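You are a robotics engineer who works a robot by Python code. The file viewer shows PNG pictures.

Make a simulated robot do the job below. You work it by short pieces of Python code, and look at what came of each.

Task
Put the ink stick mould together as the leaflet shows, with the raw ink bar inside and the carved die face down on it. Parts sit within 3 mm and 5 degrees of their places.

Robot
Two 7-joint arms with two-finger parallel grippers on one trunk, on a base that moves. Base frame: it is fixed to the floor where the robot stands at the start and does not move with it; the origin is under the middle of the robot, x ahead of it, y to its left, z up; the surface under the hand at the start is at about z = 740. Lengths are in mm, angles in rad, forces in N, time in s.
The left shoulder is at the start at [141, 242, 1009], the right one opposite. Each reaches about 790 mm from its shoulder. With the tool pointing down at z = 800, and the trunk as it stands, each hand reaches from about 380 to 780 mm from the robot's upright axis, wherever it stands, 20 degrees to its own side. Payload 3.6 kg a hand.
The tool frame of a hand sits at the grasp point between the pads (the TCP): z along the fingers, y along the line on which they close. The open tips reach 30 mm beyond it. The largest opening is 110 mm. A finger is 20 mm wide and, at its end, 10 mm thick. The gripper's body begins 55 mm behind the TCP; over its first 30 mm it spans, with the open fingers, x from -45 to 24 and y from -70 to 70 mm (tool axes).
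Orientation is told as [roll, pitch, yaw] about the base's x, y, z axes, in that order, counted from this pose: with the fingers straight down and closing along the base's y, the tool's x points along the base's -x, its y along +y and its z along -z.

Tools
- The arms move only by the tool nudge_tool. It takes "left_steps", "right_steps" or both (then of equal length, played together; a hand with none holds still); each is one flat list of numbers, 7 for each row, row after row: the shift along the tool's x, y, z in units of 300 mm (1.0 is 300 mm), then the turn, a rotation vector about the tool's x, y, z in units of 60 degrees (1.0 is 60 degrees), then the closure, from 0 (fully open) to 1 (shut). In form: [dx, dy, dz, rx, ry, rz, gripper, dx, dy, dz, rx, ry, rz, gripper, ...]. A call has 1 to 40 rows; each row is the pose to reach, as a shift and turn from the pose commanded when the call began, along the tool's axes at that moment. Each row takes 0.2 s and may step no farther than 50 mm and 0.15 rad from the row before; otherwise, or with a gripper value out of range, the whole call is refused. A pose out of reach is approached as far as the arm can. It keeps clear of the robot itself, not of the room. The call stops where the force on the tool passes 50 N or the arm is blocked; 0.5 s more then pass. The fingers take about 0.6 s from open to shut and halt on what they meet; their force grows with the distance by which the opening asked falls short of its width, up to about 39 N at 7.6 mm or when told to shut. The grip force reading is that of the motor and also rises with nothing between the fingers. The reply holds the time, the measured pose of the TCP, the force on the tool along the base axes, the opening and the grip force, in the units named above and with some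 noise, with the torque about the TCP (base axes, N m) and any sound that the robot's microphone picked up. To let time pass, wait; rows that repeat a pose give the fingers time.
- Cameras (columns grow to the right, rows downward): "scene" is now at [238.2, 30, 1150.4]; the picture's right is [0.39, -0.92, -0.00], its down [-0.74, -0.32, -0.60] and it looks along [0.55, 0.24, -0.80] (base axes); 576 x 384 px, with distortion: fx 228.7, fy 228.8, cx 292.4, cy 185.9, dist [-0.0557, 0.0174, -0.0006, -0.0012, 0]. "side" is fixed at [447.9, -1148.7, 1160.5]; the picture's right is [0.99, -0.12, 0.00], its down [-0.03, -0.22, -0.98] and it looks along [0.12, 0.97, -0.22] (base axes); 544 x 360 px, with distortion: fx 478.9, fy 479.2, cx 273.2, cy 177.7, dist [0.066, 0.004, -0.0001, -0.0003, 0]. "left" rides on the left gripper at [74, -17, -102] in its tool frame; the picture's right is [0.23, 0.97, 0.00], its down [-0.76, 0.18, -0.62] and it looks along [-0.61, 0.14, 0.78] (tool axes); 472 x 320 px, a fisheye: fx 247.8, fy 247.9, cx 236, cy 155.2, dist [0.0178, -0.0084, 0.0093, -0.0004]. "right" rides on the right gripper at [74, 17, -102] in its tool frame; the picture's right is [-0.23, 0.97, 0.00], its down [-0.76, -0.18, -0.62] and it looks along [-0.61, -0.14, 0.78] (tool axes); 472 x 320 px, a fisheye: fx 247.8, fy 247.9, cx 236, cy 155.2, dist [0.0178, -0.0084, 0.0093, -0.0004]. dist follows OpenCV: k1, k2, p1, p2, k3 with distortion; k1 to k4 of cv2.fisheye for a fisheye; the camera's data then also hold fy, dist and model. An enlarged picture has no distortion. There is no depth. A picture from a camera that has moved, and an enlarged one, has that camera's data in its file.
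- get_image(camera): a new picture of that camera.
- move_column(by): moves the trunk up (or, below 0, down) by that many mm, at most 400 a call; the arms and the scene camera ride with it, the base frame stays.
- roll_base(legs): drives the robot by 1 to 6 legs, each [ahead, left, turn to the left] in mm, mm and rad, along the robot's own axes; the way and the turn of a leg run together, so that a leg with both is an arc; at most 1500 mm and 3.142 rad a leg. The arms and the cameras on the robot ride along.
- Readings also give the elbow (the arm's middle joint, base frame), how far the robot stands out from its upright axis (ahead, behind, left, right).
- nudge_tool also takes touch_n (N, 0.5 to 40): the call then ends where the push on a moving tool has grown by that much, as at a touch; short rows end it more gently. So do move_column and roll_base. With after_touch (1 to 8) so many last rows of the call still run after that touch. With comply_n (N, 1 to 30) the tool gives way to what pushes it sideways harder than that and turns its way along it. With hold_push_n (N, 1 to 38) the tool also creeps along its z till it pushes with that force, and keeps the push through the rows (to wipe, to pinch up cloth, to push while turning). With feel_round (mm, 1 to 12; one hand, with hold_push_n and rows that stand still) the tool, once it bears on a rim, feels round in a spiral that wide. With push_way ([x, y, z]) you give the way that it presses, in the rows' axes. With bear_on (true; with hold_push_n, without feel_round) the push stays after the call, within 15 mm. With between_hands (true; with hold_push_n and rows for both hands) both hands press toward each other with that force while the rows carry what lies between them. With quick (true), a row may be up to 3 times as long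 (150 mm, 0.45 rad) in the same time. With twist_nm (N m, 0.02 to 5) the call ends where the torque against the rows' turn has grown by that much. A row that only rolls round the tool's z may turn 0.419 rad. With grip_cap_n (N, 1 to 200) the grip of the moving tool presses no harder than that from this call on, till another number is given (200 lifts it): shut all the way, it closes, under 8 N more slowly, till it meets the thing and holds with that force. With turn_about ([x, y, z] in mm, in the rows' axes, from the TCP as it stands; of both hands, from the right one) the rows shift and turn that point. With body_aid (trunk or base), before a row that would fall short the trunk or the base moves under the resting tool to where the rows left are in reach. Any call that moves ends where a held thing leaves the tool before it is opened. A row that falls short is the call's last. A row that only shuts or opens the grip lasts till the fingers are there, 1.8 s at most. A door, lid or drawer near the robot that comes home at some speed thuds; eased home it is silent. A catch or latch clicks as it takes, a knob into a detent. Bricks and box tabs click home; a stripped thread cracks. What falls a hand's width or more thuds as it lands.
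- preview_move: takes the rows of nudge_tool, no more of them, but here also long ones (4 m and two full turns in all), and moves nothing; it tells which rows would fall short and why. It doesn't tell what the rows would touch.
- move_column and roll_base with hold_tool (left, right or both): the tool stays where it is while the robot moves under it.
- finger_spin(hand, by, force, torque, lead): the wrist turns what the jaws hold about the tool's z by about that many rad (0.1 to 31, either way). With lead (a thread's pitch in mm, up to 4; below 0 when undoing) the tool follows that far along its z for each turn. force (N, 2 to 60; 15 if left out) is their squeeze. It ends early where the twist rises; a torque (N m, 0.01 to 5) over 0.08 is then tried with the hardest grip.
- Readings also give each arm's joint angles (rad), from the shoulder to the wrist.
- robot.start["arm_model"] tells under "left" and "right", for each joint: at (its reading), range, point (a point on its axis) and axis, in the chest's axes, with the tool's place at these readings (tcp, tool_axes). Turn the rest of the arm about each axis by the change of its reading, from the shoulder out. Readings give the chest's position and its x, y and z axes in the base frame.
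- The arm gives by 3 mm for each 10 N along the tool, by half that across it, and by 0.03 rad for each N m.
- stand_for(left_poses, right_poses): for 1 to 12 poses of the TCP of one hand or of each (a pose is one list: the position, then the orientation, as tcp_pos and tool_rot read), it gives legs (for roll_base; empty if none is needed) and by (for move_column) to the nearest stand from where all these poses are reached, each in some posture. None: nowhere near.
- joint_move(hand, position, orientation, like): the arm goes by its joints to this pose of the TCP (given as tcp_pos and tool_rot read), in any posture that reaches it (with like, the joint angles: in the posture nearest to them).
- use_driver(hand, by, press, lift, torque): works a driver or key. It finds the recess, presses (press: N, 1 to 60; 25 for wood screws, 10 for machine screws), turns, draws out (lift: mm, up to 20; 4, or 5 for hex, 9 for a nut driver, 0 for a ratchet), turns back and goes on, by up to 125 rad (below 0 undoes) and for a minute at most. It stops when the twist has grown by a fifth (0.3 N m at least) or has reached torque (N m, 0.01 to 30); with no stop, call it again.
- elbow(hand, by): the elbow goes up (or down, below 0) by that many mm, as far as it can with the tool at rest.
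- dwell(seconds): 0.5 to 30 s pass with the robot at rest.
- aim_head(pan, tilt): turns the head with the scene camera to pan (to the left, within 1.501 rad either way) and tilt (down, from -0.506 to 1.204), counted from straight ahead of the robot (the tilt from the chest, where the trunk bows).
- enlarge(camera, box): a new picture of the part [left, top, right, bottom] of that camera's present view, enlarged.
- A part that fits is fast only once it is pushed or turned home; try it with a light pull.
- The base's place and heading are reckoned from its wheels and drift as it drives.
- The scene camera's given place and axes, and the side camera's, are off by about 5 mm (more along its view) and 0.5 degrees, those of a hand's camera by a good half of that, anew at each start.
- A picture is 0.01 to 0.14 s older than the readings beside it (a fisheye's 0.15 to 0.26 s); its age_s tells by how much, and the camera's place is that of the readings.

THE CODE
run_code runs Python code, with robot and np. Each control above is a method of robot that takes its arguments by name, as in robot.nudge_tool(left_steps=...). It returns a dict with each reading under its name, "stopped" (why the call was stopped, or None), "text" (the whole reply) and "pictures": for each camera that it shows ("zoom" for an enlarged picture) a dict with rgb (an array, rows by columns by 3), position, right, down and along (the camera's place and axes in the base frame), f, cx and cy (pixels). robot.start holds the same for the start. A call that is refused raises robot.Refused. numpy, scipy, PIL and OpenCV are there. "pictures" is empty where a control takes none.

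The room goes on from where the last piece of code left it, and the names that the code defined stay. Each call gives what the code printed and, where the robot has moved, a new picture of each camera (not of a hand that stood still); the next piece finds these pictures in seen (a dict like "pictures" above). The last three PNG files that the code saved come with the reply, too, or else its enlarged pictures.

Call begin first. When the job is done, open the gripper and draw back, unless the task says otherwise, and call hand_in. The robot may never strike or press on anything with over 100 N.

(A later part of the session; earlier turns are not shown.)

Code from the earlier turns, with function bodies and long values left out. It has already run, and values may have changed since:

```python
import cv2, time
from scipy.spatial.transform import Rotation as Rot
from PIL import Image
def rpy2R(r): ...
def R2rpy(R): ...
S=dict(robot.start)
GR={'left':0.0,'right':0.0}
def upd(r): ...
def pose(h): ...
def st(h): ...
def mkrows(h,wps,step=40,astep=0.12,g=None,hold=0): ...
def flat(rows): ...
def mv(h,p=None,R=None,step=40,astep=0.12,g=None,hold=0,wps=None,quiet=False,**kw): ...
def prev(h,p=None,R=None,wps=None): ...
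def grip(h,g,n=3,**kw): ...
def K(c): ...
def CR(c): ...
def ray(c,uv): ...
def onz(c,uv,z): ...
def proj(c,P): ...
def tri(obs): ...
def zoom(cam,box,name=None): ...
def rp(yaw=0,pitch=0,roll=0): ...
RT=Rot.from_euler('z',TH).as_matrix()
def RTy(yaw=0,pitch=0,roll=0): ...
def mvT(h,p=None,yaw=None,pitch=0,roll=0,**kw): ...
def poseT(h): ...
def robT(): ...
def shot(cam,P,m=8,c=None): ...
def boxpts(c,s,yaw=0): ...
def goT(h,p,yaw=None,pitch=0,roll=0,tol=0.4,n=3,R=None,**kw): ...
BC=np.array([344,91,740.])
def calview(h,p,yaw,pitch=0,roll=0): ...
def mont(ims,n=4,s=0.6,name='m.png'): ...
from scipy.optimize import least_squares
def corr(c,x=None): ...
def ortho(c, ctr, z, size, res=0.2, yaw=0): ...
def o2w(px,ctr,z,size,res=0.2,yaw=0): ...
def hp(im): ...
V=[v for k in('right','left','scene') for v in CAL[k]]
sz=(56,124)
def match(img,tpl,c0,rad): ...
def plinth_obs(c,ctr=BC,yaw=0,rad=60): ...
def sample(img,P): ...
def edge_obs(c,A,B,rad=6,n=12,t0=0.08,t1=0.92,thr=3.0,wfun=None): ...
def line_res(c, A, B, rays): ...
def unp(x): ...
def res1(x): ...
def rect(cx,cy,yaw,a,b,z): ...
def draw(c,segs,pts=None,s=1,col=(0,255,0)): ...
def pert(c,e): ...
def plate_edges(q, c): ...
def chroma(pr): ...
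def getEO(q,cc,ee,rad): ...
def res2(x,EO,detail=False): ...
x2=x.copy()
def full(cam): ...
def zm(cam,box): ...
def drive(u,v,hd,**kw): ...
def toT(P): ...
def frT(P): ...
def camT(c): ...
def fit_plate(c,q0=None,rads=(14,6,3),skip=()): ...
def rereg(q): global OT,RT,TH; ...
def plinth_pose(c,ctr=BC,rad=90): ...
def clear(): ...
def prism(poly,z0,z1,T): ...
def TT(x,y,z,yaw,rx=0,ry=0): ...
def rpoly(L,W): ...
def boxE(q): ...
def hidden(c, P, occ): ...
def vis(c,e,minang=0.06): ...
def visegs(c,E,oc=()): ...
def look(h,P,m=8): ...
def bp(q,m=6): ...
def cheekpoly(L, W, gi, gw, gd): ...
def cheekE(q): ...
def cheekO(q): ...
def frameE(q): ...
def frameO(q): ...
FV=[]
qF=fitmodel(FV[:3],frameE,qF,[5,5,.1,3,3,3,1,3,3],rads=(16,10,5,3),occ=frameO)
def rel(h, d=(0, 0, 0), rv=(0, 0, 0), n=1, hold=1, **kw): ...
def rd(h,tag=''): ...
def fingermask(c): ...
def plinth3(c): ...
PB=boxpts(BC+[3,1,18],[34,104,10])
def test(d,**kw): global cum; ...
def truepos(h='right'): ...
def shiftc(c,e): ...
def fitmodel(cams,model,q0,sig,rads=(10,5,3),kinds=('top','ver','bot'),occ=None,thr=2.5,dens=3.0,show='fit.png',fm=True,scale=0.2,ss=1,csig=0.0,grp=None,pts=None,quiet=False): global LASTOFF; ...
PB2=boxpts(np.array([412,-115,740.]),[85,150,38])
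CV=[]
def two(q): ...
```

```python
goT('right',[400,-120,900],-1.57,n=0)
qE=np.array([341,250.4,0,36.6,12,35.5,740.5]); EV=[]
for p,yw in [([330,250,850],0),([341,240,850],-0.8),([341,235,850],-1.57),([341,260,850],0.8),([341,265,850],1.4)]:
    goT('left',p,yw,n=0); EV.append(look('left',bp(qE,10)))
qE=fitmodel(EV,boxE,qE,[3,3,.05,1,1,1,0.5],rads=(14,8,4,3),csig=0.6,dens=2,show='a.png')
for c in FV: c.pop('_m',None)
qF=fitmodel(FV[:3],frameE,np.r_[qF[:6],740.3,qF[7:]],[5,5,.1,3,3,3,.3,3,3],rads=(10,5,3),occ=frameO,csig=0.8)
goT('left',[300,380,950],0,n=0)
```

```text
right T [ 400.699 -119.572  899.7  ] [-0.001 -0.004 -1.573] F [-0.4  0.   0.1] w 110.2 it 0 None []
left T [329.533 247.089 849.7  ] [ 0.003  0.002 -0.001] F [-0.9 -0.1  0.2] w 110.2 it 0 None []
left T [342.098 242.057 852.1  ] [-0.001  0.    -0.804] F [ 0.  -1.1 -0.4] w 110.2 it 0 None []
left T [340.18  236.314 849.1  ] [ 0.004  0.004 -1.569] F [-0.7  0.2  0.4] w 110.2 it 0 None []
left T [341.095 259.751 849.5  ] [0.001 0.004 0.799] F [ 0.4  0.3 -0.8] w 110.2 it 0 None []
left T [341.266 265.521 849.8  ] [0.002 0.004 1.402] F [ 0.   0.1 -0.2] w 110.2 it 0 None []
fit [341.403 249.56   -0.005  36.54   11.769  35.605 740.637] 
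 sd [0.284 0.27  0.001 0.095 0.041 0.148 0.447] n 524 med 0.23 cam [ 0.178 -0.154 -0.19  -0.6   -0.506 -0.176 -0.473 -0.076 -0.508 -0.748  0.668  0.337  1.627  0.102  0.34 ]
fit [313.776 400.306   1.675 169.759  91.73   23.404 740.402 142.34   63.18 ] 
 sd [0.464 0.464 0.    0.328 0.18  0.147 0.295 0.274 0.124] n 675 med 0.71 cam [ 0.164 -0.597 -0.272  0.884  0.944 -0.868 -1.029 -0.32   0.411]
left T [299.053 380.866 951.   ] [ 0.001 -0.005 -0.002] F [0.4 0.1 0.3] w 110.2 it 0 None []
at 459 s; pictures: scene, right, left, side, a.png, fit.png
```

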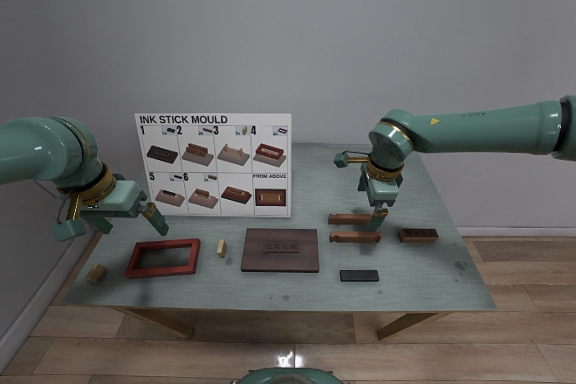

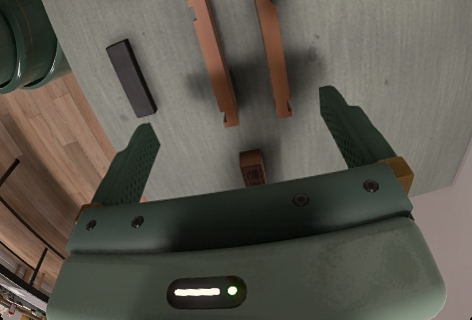

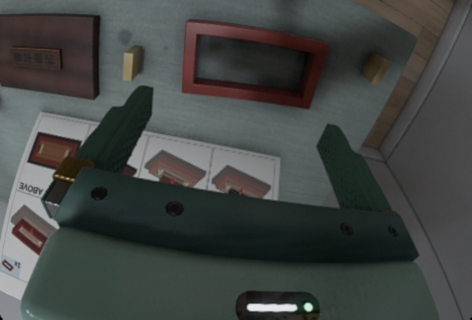

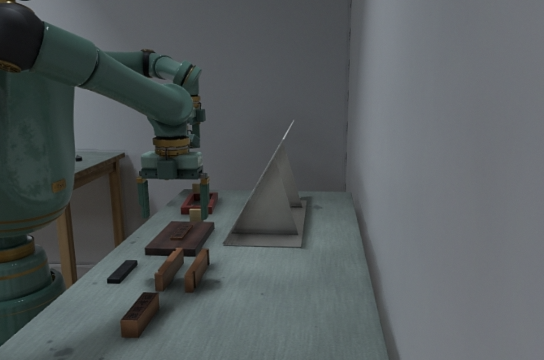

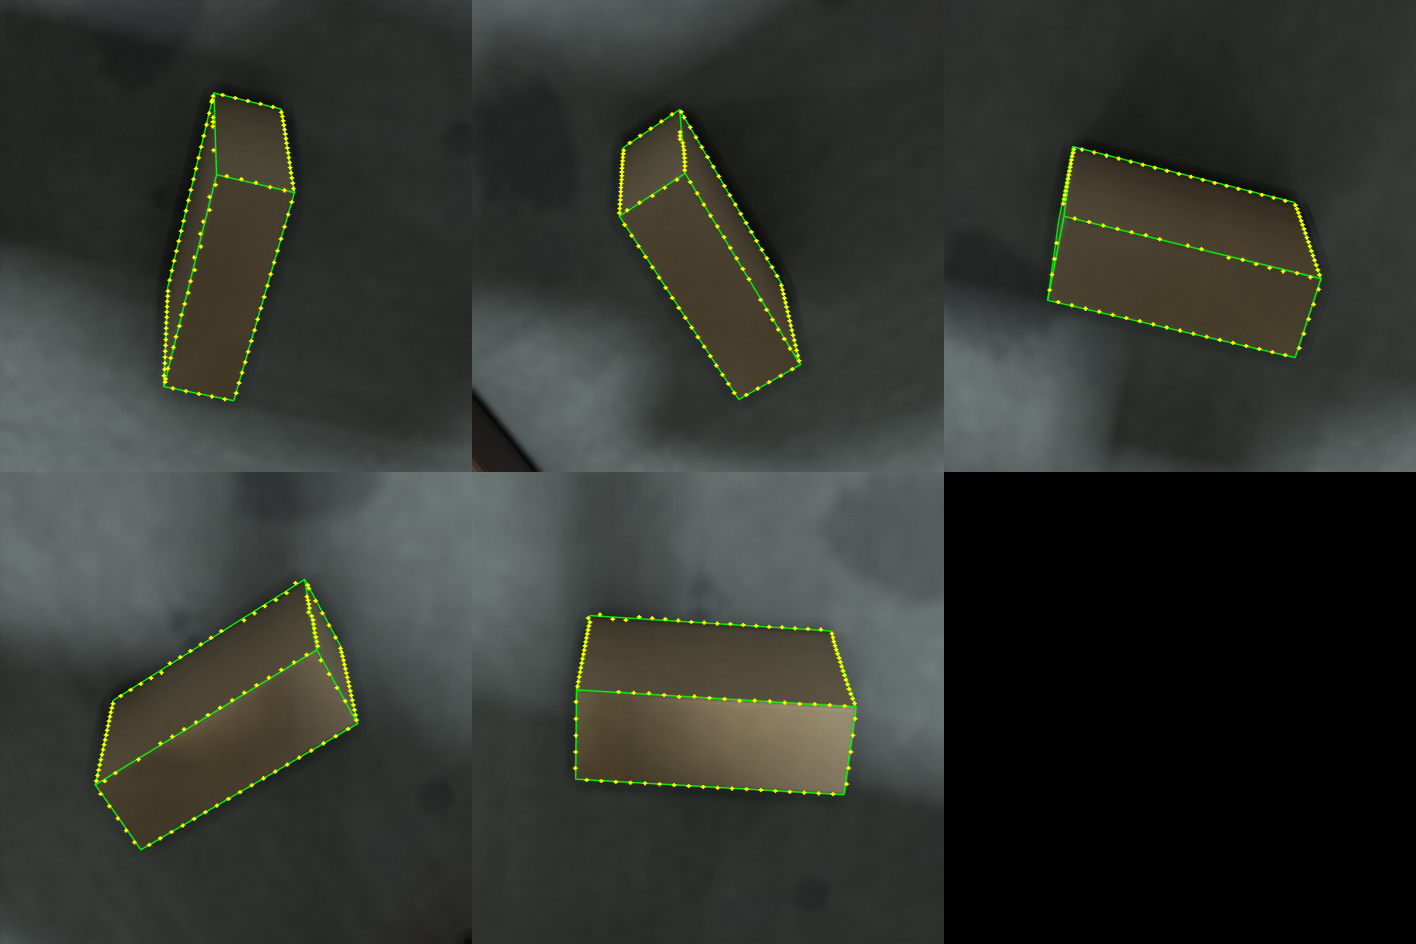

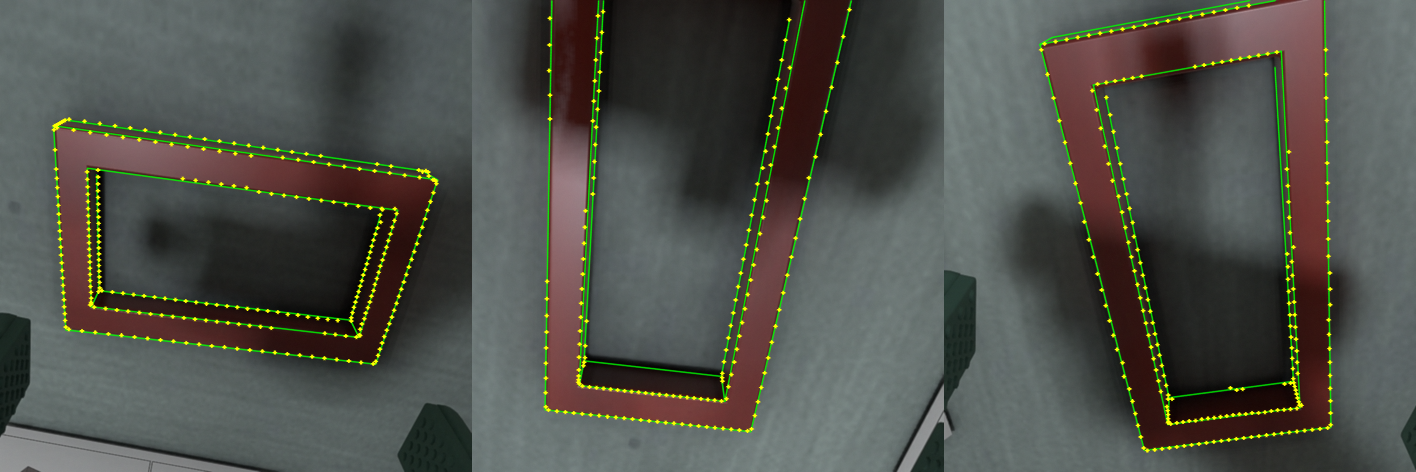

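```python
CH=np.array([139.2,15.75,35.5]); CG=np.array([49.5,12.94,4.0]); ZT=740.5; ZP=758.4
def cheekq(x,y,yaw,z0): return np.r_[x,y,yaw,CH,z0,CG]
def orient(h,yaw,pitch=0,roll=0,tol=0.0025,n=12):
    Rt=RTy(yaw,pitch,roll); cum=np.zeros(3); smp=[]
    for i in range(n):
        e=RT.T@Rot.from_matrix(Rt@pose(h)[1].T).as_rotvec()
        if np.abs(e).max()<=tol: break
        smp.append(e+cum); d=np.mean(smp,0)-cum
        p,R=pose(h); b=R.T@(RT@d)/(np.pi/3)
        upd(robot.nudge_tool(**{h+'_steps':[0,0,0,b[0],b[1],b[2]+0.02,GR[h]]+[0,0,0,*b,GR[h]]*2})); cum=cum+d
    print('orient',i,poseT(h)[1])
def redraw(h,d,up=2.0,**kw):
    p,R=pose(h); a=R.T@(RT@np.array(d,float))/300; u=R.T@np.array([0,0,up])/300
    return upd(robot.nudge_tool(**{h+'_steps':flat([list(a+u)+[0,0,0,GR[h]]]+[list(a)+[0,0,0,GR[h]]]*3)},**kw))
def settle(h,target,tol=(0.6,0.6,1.0),n=12,up=2.0):
    cum=np.zeros(3); smp=[]
    for i in range(n):
        e=np.array(target)-poseT(h)[0]
        if (np.abs(e)<=tol).all(): break
        smp.append(e+cum); d=np.mean(smp,0)-cum; redraw(h,d,up); cum=cum+d
    print('settle',i,poseT(h)[0])
grip('right',0.66,n=2)
goT('right',[382.3,-113.7,830],-1.571,n=0); orient('right',-1.571)
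p=poseT('right')[0]; rel('right',np.array([382.3,-113.7,788])-p,n=5,touch_n=4); assert not S['stopped']
settle('right',[382.3,-113.7,788])
grip('right',1.0,n=4,grip_cap_n=25)
gB=poseT('right'); print(gB)
qq=cheekq(382.3,-113.7,1.571,ZT)
cH=look('right',boxpts(np.array([382.3,-113.7+30,ZT]),[24,84,37]))
qH=fitmodel([cH],cheekE,qq,[2,2,.03,0,0,0,0.7,0,0,0],rads=(14,8,4,3),occ=cheekO,dens=1.5,ss=2)
```

```text
right pos [ 370.6 -203.1  899.7] rot [-0.001 -0.004 -1.785] F [ 0.8  0.3 -0.4] T [0.02 0.03 0.  ] w 37.3 gf 0.1 stop None
right T [ 382.404 -112.211  830.3  ] [-0.002  0.003 -1.567] F [ 0.4 -0.3 -0.3] w 37.3 it 0 None []
orient 2 [ 0.    -0.002 -1.57 ]
settle 3 [ 382.245 -114.293  787.6  ]
right pos [ 353.8 -193.6  787.7] rot [ 0.    -0.002 -1.785] F [ 0.1 -1.   2.1] T [ 0.01 -0.09 -0.02] w 15.1 gf 23.0 stop None
(array([ 382.593, -114.012,  787.7  ]), array([ 0.   , -0.002, -1.57 ]))
fit [ 381.538 -113.13     1.571  139.2     15.75    35.5    739.602   49.5     12.94     4.   ] 
 sd [0.085 0.062 0.001 0.    0.    0.    0.37  0.    0.    0.   ] n 88 med 0.39 cam []
at 471 s; pictures: scene, right, side, fit.png
```

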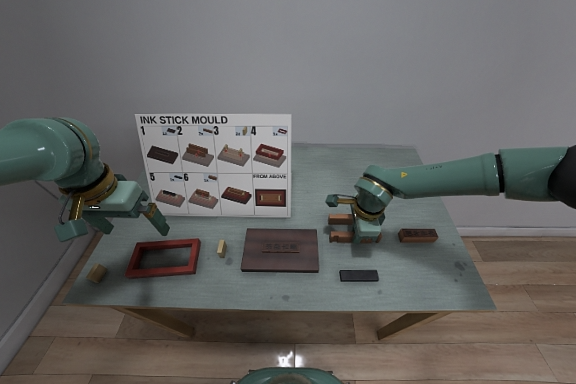

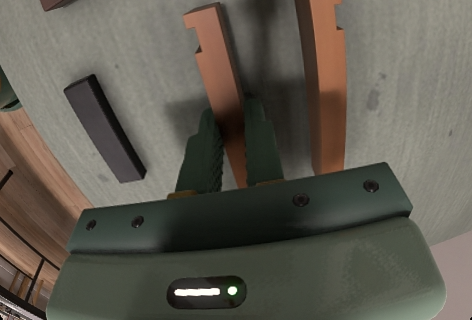

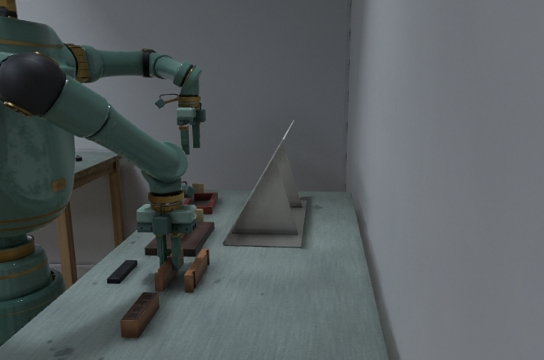

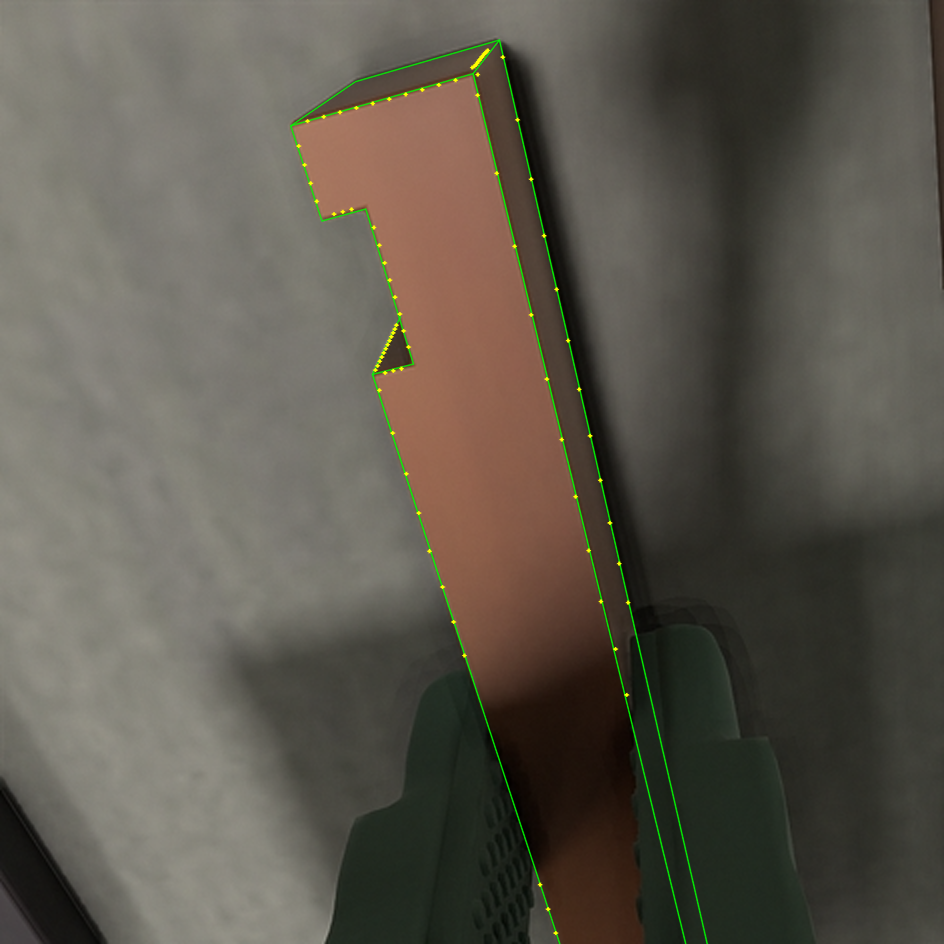

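```python
def incam(c,T):
    M=CR(c); return (M@T[0],M@(T[1]-c['position']))
def fromcam(c,Tc):
    M=CR(c); return (M.T@Tc[0],M.T@Tc[1]+c['position'])
def T2s(T): return np.r_[T[1],Rot.from_matrix(T[0]).as_euler('xyz')]
HT=incam(cH,TT(qH[0],qH[1],qH[6],qH[2]))
PL=np.array([347.57,91.80,1.5718,98.62,28.8,9.5,758.4])
rel('right',(0,0,50),n=3)
off=gB[0]-np.r_[qH[:2],qH[6]]; print(off)
tgt=np.array([347.57+23.3,91.8,ZP+13])+off
p=poseT('right')[0]; rel('right',[tgt[0]-p[0],tgt[1]-p[1],0],n=7)
p=poseT('right')[0]; rel('right',tgt-p,n=4,touch_n=3); print(poseT('right'),S['stopped'])
PBc=boxpts(np.array([355,91.8+20,ZP]),[70,110,36])
c=look('right',PBc); T=fromcam(c,HT); print(T2s(T))
print(plinth_obs(c,BC,0,30))
E=prism(cheekpoly(CH[0],CH[1],*CG),0,CH[2],T)+boxE(PL)
Image.fromarray(draw(c,visegs(c,E),s=2)).save('a.png')
Image.fromarray(ortho(c,BC,768,sz)).save('b.png')
```

```text
[ 1.054 -0.882 48.098]
(array([372.127,  90.677, 819.9  ]), array([-0.002, -0.003, -1.57 ])) None
[371.644  89.821 773.046   0.     -0.001   1.572]
[(0, array([254.397, 217.06 ]), 0.670366644859314), (1, array([279.672, 286.974]), 0.7447444796562195)]
at 477 s; pictures: scene, right, side, a.png, b.png
```

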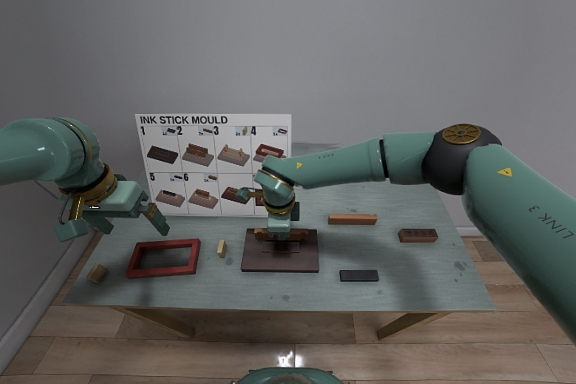

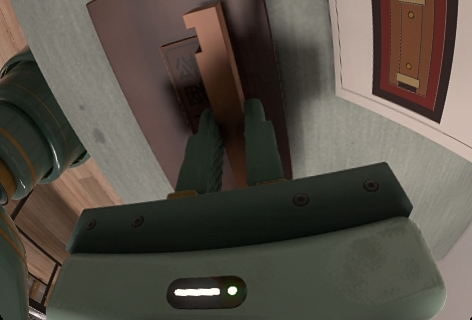

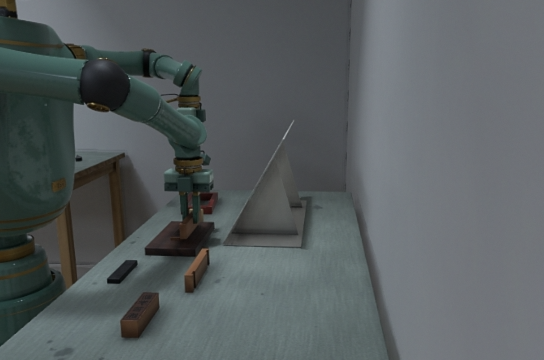

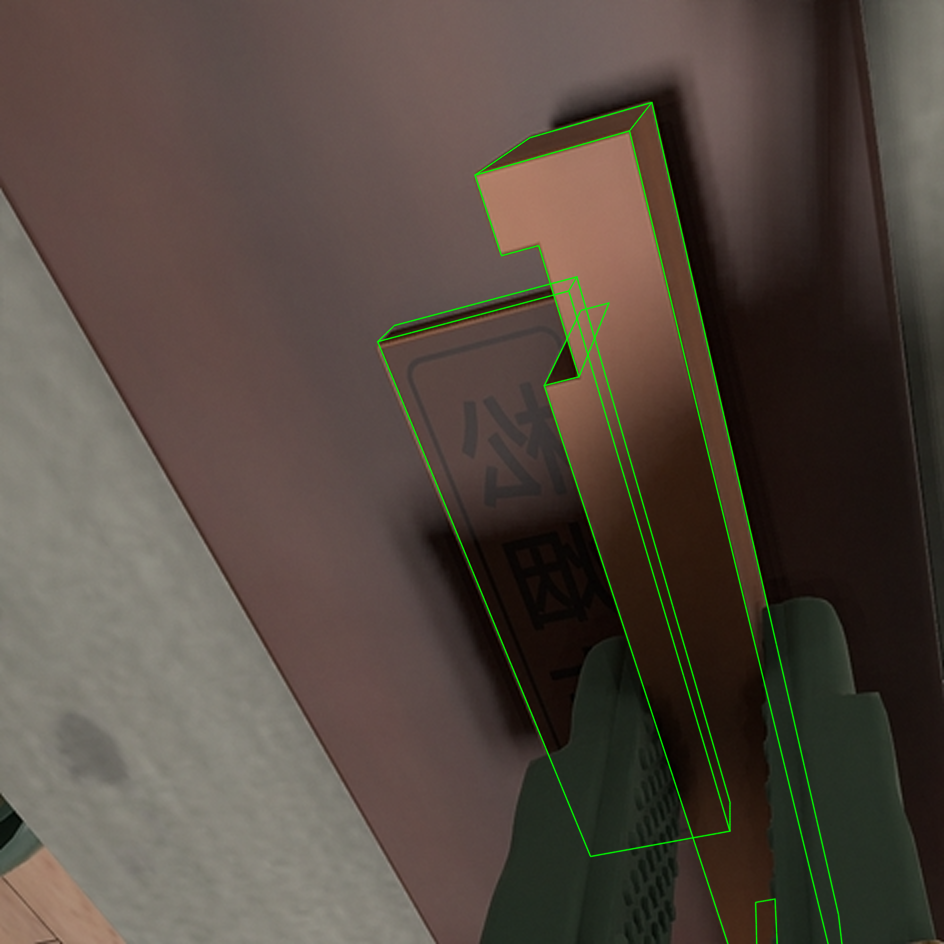

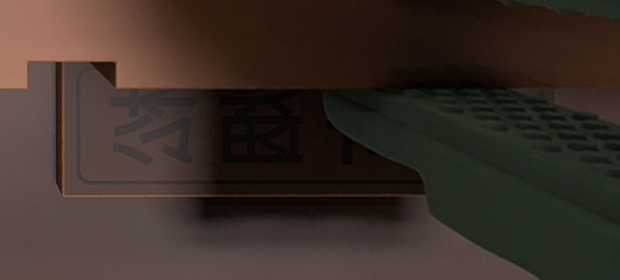

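```python
ZPL=767.97; CP=PL[:2].copy(); szr=(40,112); YP=0.001
EEc=x2[33:].reshape(-1,6)
def hp2(im):
    g=np.log(im[...,0].astype(np.float32)+8)
    return cv2.GaussianBlur(g,(0,0),1.2)-cv2.GaussianBlur(g,(0,0),6)
REF=np.median([hp2(ortho(pert(corr(V[k][2]),EEc[k]),CP,ZPL,szr,yaw=YP)) for k in (0,1,2,4,5,6,9,10)],0).astype(np.float32)
PATCH=[(x,y) for x in range(75,500,45) for y in (68,100,132)]
def text_obs(c,b,rad=14,thr=0.72):
    I=hp2(ortho(c,b[:2],ZPL+b[2],szr,yaw=YP+b[3])); P=[];U=[]
    for x,y in PATCH:
        t=REF[y-24:y+25,x-28:x+29]
        if t.std()<0.02: continue
        qx,s=match(I,t,(x,y),rad)
        if s>thr and np.abs(qx-(x,y)).max()<rad-1:
            P.append(o2w([x,y],(0,0),0,szr)[0]); U.append(proj(c,o2w(qx,b[:2],ZPL+b[2],szr,yaw=YP+b[3]))[0])
    return np.array(P),np.array(U)
def baseT(b): return TT(b[0],b[1],b[2],b[3]+YP)
def plateE(b):
    R,p=baseT(b); return prism(rpoly(119.5,199.2),ZT,758.43,(R,p+R@[-0.09,0.07,0]))
B0=np.r_[CP,0,0]
def basepose(cz,cw,b0=None,occ=(),verbose=False):
    b=(B0 if b0 is None else b0).copy()
    if '_m' not in cw: cw['_m']=fingermask(cw)
    for rad,trad in ((7,14),(3,6)):
        P,U=text_obs(cz,b,trad) if cz is not None else ([],[])
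        RU=ray(cz,U) if len(P) else None
        EO=[]
        for k,e in enumerate(plateE(b)):
            v=cw['position']-e[0]
            if e[4]!='top' or e[2]@v>0: continue
            o=edge_obs(cw,e[0],e[1],rad,40,0.03,0.97,thr=4)
            if len(o)<3: continue
            ts=np.array([a[0] for a in o]); uv=np.array([a[1] for a in o])
            keep=~hidden(cw,e[0]+ts[:,None]*(e[1]-e[0]),occ)&~cw['_m'][uv[:,1].round().astype(int),uv[:,0].round().astype(int)]
            if keep.sum()>=3: EO.append((k,ray(cw,uv[keep])))
        def f(y):
            E=plateE(y); R,p=baseT(y)
            r=[line_res(cw,E[k][0],E[k][1],rr)/0.25 for k,rr in EO]
            if len(P): r.append(np.cross((P+[0,0,ZPL])@R.T+p-cz['position'],RU).ravel()/0.08)
            r=np.concatenate(r); return np.r_[np.sign(r)*np.sqrt(np.log1p(r*r)),(y-B0)/[5,5,1,.05]]
        s=least_squares(f,b,x_scale=[1,1,1,.01]); b=s.x
    if verbose: print('base',b,'patches',len(P),'edges',[(k,len(r)) for k,r in EO],'sd',np.sqrt(np.diag(np.linalg.inv(s.jac.T@s.jac))),'med',np.median(np.abs(s.fun)).round(2))
    return b
def relbase(T,b):
    R,p=baseT(b); return T2s((R.T@T[0],R.T@(T[1]-p)))
def views(h,Pz):
    upd(robot.dwell(seconds=0.5)); c=full(h)
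    return shot(h,Pz,c=c),zm(h,[60,0,400,190])
def cheekO_T(T):
    R,p=T; return [(R,p,[-CH[0]/2-1,-CH[1]/2-1,0],[CH[0]/2+1,CH[1]/2+1,CH[2]])]
PZ=boxpts(np.array([347.6,91.8+20,ZP]),[40,70,10])
for i in range(2):
    cz,cw=views('right',PZ); T=fromcam(cz,HT); b=basepose(cz,cw,occ=cheekO_T(T),verbose=True); print(relbase(T,b))
mont([draw(cw,visegs(cw,plateE(b))),cz['rgb']],2,1,'a.png')
```

```text
base [347.358  91.619   0.975   0.   ] patches 11 edges [(0, 10), (3, 40), (6, 40), (9, 40)] sd [0.033 0.028 0.069 0.001] med 0.31
[ 24.264  -1.739 772.074   0.     -0.001   1.571]
base [347.362  91.543   0.972   0.   ] patches 11 edges [(0, 13), (3, 40), (6, 40), (9, 40)] sd [0.033 0.028 0.069 0.001] med 0.32
[ 24.272  -1.747 772.072   0.     -0.001   1.571]
at 478 s; pictures: scene, side, a.png
```

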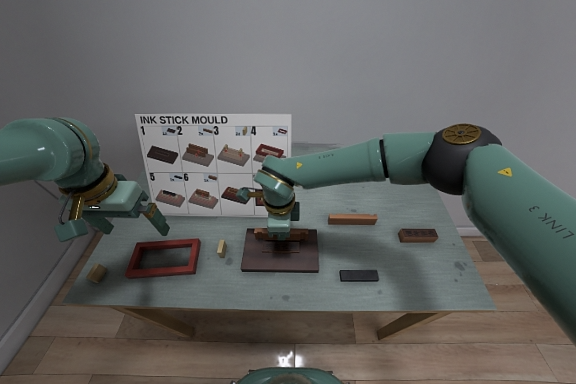

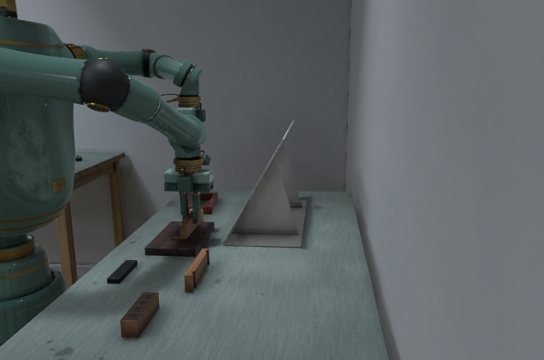

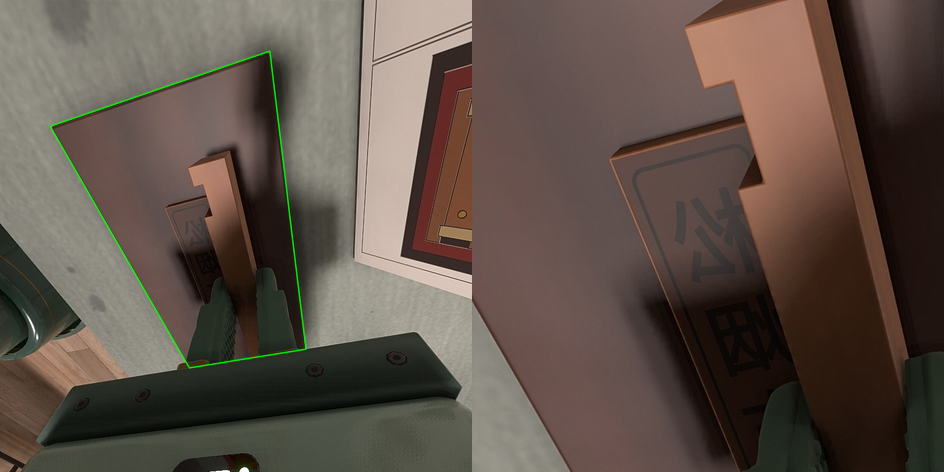

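```python
def meas_cheek():
    cz,cw=views('right',PZ); T=fromcam(cz,HT); b=basepose(cz,cw,occ=cheekO_T(T)+OCC); return relbase(T,b),b
OCC=[]
m,b=meas_cheek()
rel('right',[25.0-m[0],-m[1],-7],n=4,touch_n=2); print(S['stopped']); m,b=meas_cheek(); print(m,b)
rel('right',[0,0,-10],n=16,touch_n=2); print(S['stopped']); m,b=meas_cheek(); print(m,b,S['right_contact_force'],S['right_torque'])
```

```text
None
[ 23.843  -0.757 764.166   0.001  -0.001   1.571] [347.906  93.029   0.315  -0.002]
stopped in row 11 (right hand): the force on the tool changed by as much as was asked; the commanded pose now lies on the row's line, as far along as the tool got
[ 25.102  -0.029 759.166   0.001  -0.002   1.571] [345.895  91.799  -0.413  -0.   ] [-0.1, -0.5, 1.8] [0.0, -0.01, 0.01]
at 483 s; pictures: scene, right, side, 688_zoom.png, 692_zoom.png, 693_zoom.png
```

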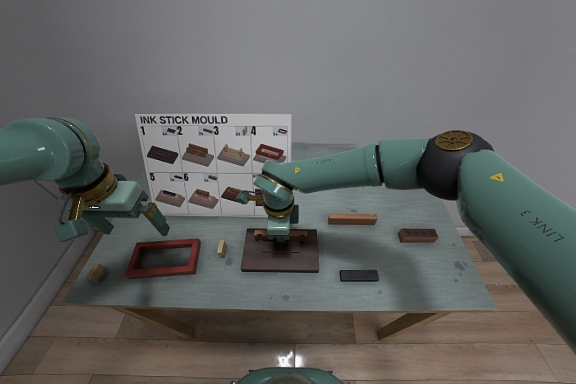

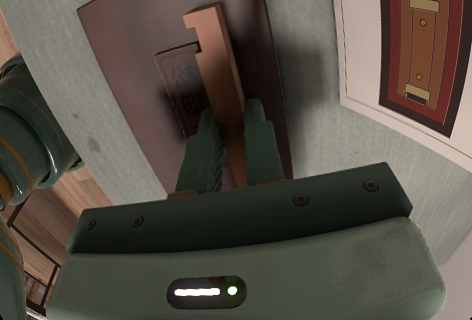

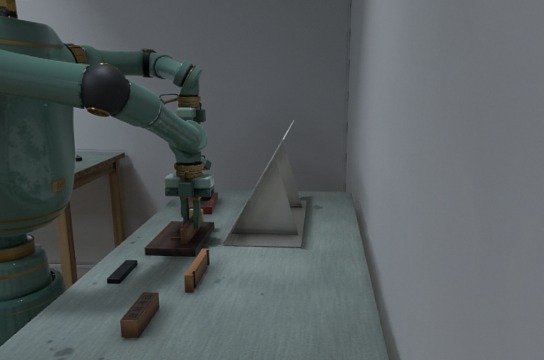

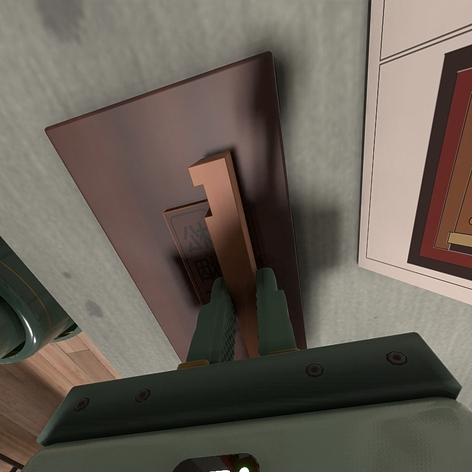

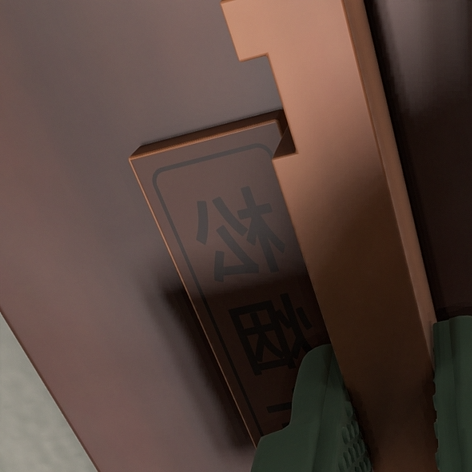

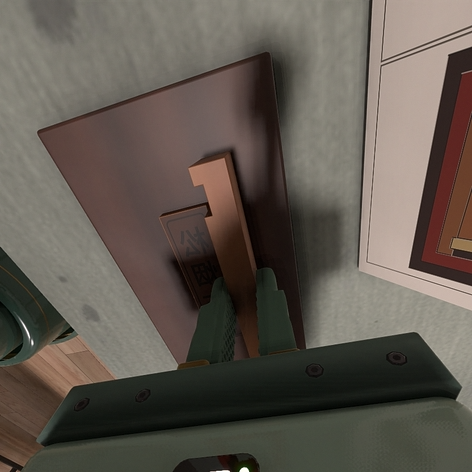

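```python
def servo(h,meas,target,lo,hi,n=40,up=2.0,verbose=True,fmax=12):
    cum=np.zeros(3); smp=[]; target=np.array(target,float)
    for i in range(n):
        m,b=meas(); e=m[:3]-target; F=np.array(S[h+'_contact_force'])
        if verbose: print(i,e.round(2),m[3:].round(4),b.round(2),F)
        if (e>=lo).all() and (e<=hi).all(): print('ok',i,m); return m,b
        if np.linalg.norm(F)>fmax or np.abs(e).max()>8: print('abort'); return None
        smp.append(cum-e); d=np.mean(smp[-12:],0)-cum; redraw(h,d,up); cum=cum+d
    print('not converged'); return None
res=servo('right',meas_cheek,[23.3,0,759.7],[-0.35,-0.25,-1.5],[0.4,0.25,0.7])
cs_=look('scene',boxpts(BC,[125,200,56]))
Image.fromarray(cs_['rgb']).save('a.png')
```

```text
0 [ 1.81 -0.02 -0.54] [ 0.001 -0.002  1.571] [345.89  91.79  -0.41  -0.  ] [-0.2 -0.7  1.2]
1 [-0.02 -0.7   0.61] [ 0.001 -0.001  1.571] [347.43  92.83   0.93  -0.  ] [-0.5  0.4 -1.2]
2 [0.38 0.7  0.26] [ 0.001 -0.001  1.571] [346.03  92.23  -0.5   -0.  ] [-0.5 -0.8 -1. ]
3 [ 0.55  0.02 -0.22] [ 0.001 -0.001  1.571] [346.13  89.92  -0.23  -0.  ] [ 0.5 -0.2  0.1]
4 [0.36 0.26 0.49] [ 0.001 -0.002  1.571] [345.94  92.52  -0.24   0.  ] [-0.4  0.5  0. ]
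5 [0.17 0.6  0.1 ] [ 0.001 -0.002  1.571] [345.95  92.54  -0.25   0.  ] [ 0.9 -0.4  0.1]
6 [-0.05 -0.49  0.11] [ 0.002 -0.002  1.571] [347.14  91.51  -0.42   0.  ] [-1.  -0.1 -0.4]
7 [-0.47 -0.2   0.16] [ 0.002 -0.002  1.571] [347.12  91.43  -0.37   0.  ] [-1.1  0.6 -0.4]
8 [-0.16 -1.25  0.91] [-0.001  0.001  1.571] [347.44  91.28   0.45  -0.  ] [ 0.   0.5 -0.5]
9 [-0.59 -1.06  0.13] [ 0.    -0.     1.571] [347.45  92.2   -0.04   0.  ] [-0.3 -0.4 -0.3]
10 [0.23 0.57 0.23] [-0.    -0.002  1.571] [346.91  92.05   0.11  -0.  ] [ 0.2  0.9 -0.3]
11 [-0.8  -0.07 -0.18] [-0.    -0.001  1.571] [347.21  91.65   0.28   0.  ] [ 1.1  0.4 -1.1]
12 [-0.07  0.22 -0.42] [-0.    -0.002  1.571] [347.41  93.27   0.17  -0.  ] [ 0.2 -0.1  0.1]
ok 12 [ 23.232   0.216 759.282  -0.     -0.002   1.571]
at 501 s; pictures: scene, side, a.png
```

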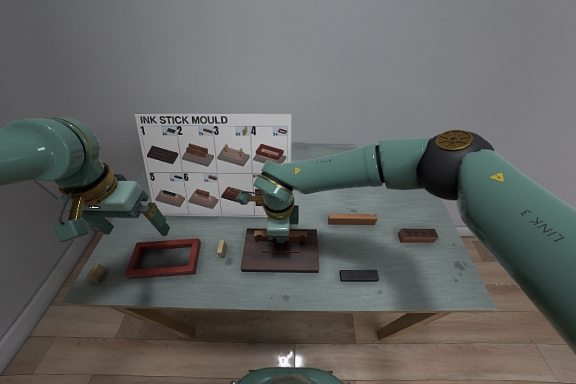

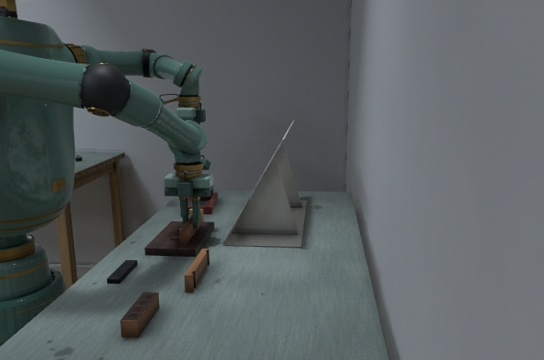

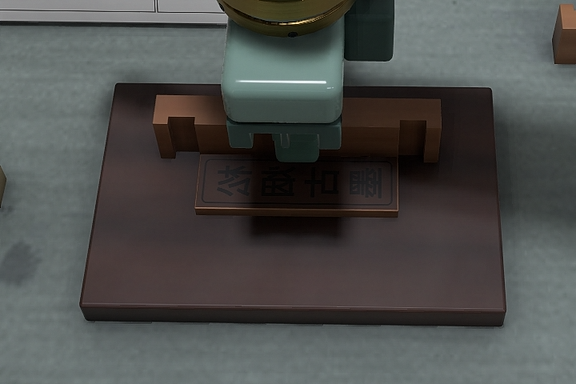

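```python
grip('right',0.745,n=4)
rel('right',(0,0,45),n=5,touch_n=3); print(S['stopped'])
grip('right',0.2,n=2)
def cheek_rel(b,x,y,yaw,z0=759.0):
    R,p=baseT(b); P=R@[x,y,z0]+p; return cheekq(P[0],P[1],yaw+b[3]+YP,P[2])
def plinthO(b):
    R,p=baseT(b); return [(R,p,[-14.4,-49.3,758],[14.4,49.3,ZPL])]
def meas_placed(h,q0,rads=(6,3,2),show='fit.png',extraocc=lambda b:[]):
    # q0: list of [x,y,yaw] in the plinth's frame
    upd(robot.dwell(seconds=0.5)); c=full(h)
    cz=shot(h,boxpts(np.r_[CP,ZP],[70,146,37]),c=c,m=4); cw=shot(h,boxpts(np.r_[CP,ZT],[125,205,20]),c=c)
    n=len(q0); oc=sum([cheekO(cheek_rel(B0,*x)) for x in q0],[])
    b=basepose(cz,cw,occ=oc,verbose=True)
    qs=lambda q:[cheek_rel(b,*q[3*i:3*i+3],q[-1]) for i in range(n)]
    q=fitmodel([cz],lambda q:sum([cheekE(x) for x in qs(q)],[]),np.r_[np.ravel(q0),759.0],[1,1,.02]*n+[.15],rads=rads,occ=lambda q:sum([cheekO(x) for x in qs(q)],[])+plinthO(b)+extraocc(b),dens=2,ss=2,show=show,kinds=('top','ver'))
    return q,b,cz
q,b,cz=meas_placed('right',[[23.2,0.2,1.571]],show='a.png')
goT('right',[441,-115,850],-1.571,n=0)
q,b,cz=meas_placed('scene',[[23.2,0.2,1.571]],show='b.png')
```

```text
right pos [386.3  11.6 806.8] rot [-0.004 -0.002 -1.785] F [-0.3 -0.1  0.5] T [-0.03  0.01  0.02] w 28.3 gf 0.1 stop None
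None
right pos [386.4   9.4 852.8] rot [-0.004 -0.003 -1.785] F [ 0.9  0.5 -0.3] T [ 0.   -0.02 -0.01] w 88.2 gf 0.0 stop None
base [347.225  92.083  -1.39   -0.   ] patches 20 edges [(0, 33), (3, 36), (6, 8), (9, 31)] sd [0.026 0.036 0.074 0.   ] med 0.17
fit [ 23.166   0.088   1.569 759.486] 
 sd [0.033 0.048 0.001 0.128] n 121 med 0.6 cam []
right T [ 440.825 -114.893  849.4  ] [ 0.007  0.001 -1.571] F [-0.1 -0.8 -0.6] w 88.2 it 0 None []
base [347.54   91.857  -0.297  -0.   ] patches 30 edges [(0, 40), (3, 40), (6, 40)] sd [0.073 0.016 0.145 0.   ] med 0.16
fit [ 23.584   0.187   1.569 759.565] 
 sd [0.068 0.023 0.001 0.119] n 198 med 0.36 cam []
at 509 s; pictures: scene, right, side, a.png, b.png
```

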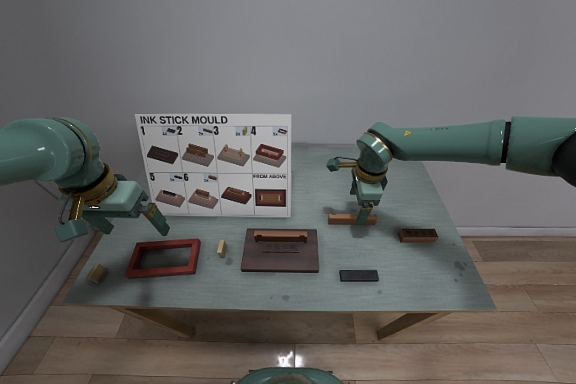

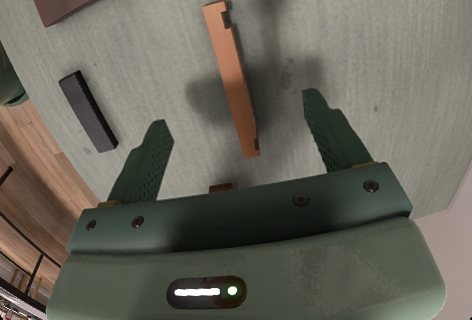

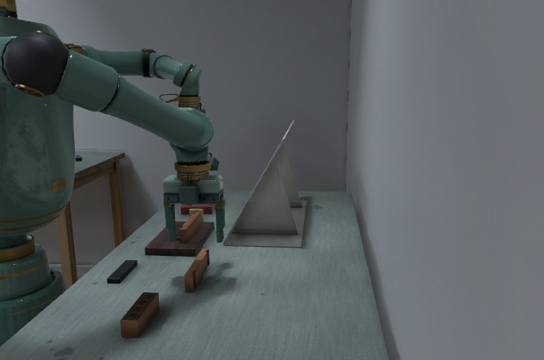

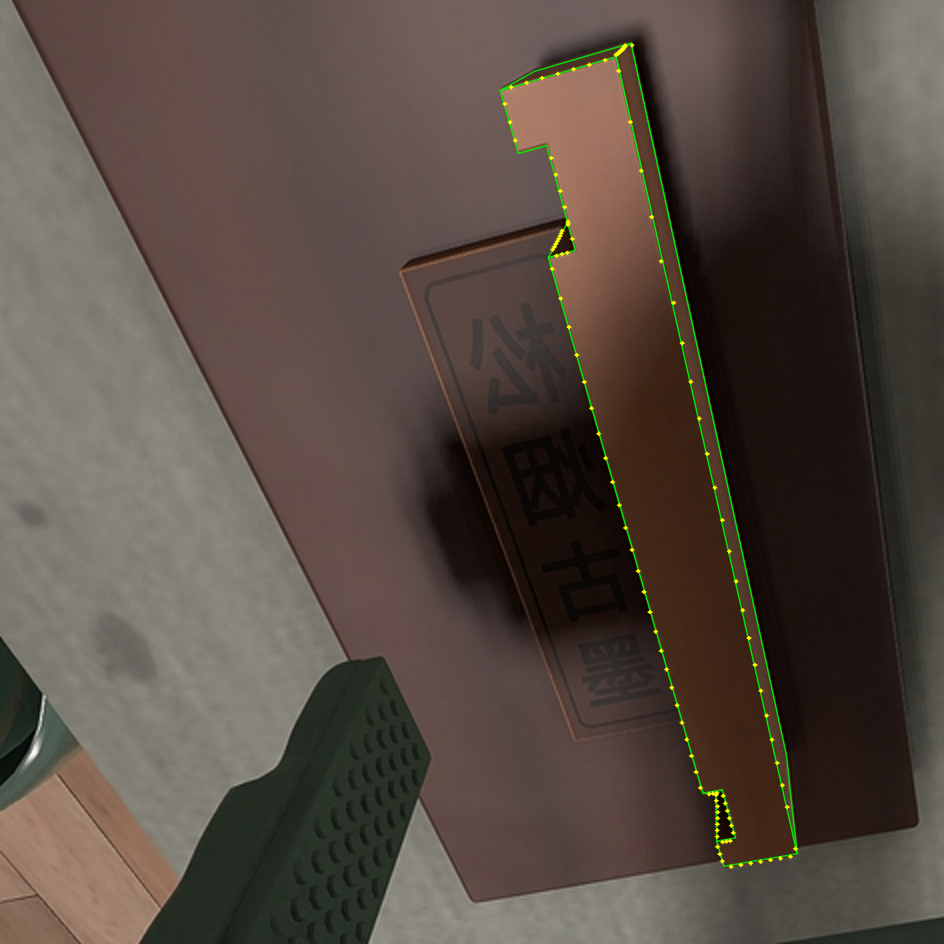

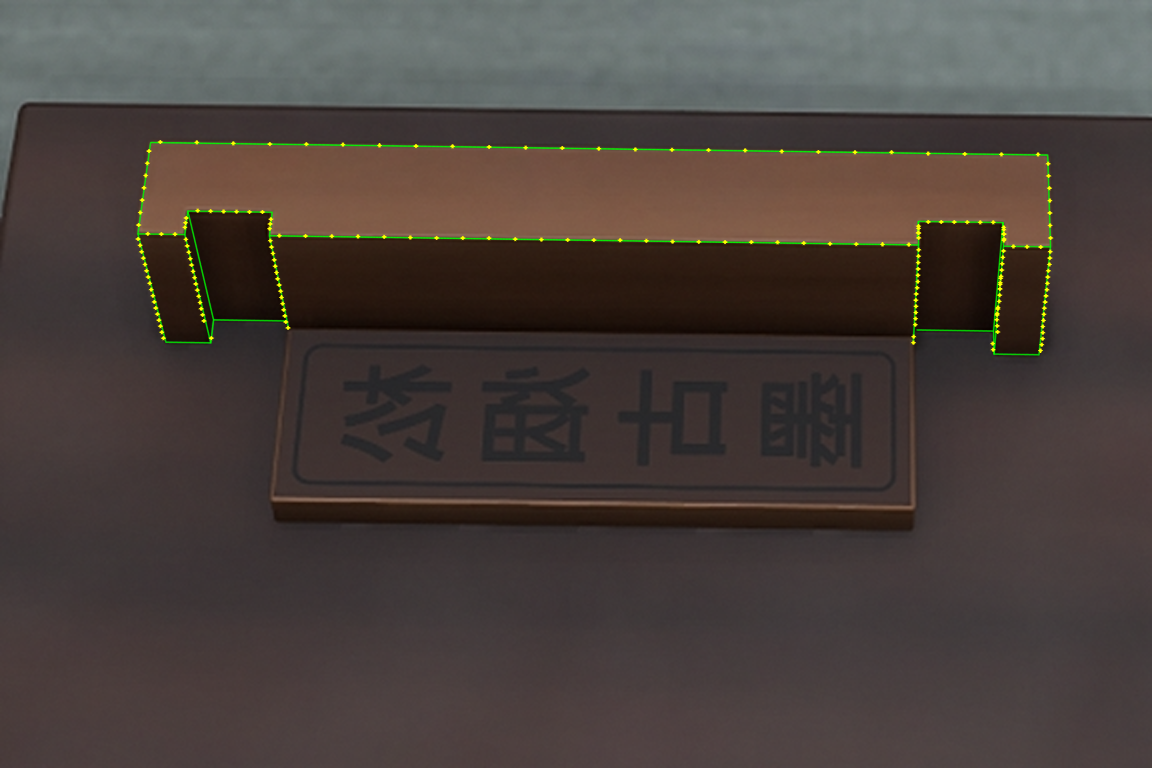

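```python
cB_=[23.2,0.15,1.569]
grip('right',0.66,n=2); orient('right',-1.571)
p=poseT('right')[0]; rel('right',np.array([441.5,-115.1,788])-p,n=7,touch_n=4); assert not S['stopped']
settle('right',[441.5,-115.1,788])
grip('right',1.0,n=4,grip_cap_n=25)
gA=poseT('right'); print(gA)
upd(robot.dwell(seconds=0.5))
cH=look('right',boxpts(np.array([441,-115.1+30,ZT]),[24,84,37]))
qH=fitmodel([cH],cheekE,cheekq(441,-115.1,-1.571,ZT),[2,2,.03,0,0,0,0.7,0,0,0],rads=(14,8,4,3),occ=cheekO,dens=1.5,ss=2)
HT=incam(cH,TT(qH[0],qH[1],qH[6],qH[2]))
off=gA[0]-np.r_[qH[:2],qH[6]]; print(off)
rel('right',(0,0,65),n=3)
tgt=np.array([347.57-25,91.8,ZP+14])+off
p=poseT('right')[0]; rel('right',[tgt[0]-p[0],tgt[1]-p[1],0],n=7)
p=poseT('right')[0]; rel('right',tgt-p,n=5,touch_n=3); print(poseT('right'),S['stopped'])
OCC=cheekO(cheek_rel(B0,*cB_))
m,b=meas_cheek(); print(m,b)
```

```text
right pos [ 410.8 -206.8  849.8] rot [ 0.002 -0.002 -1.786] F [0.7 0.6 0.6] T [-0.02  0.    0.  ] w 36.9 gf 0.0 stop None
orient 0 [ 0.002 -0.002 -1.571]
settle 1 [ 441.399 -115.177  788.5  ]
right pos [ 410.7 -206.9  788.4] rot [ 0.002 -0.002 -1.786] F [ 0.8 -0.3  2. ] T [ 0.02 -0.03 -0.01] w 14.8 gf 24.8 stop None
(array([ 441.021, -114.85 ,  788.4  ]), array([ 0.002, -0.002, -1.571]))
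fit [ 441.113 -114.674   -1.568  139.2     15.75    35.5    741.171   49.5     12.94     4.   ] 
 sd [0.082 0.061 0.001 0.    0.    0.    0.348 0.    0.    0.   ] n 133 med 0.4 cam []
[-0.092 -0.176 47.229]
(array([322.354,  91.259, 818.4  ]), array([ 0.001,  0.001, -1.572])) None
[-23.7    -0.837 770.934   0.002   0.006  -1.571] [346.827  91.044  -0.065   0.   ]
at 523 s; pictures: scene, right, side, fit.png
```

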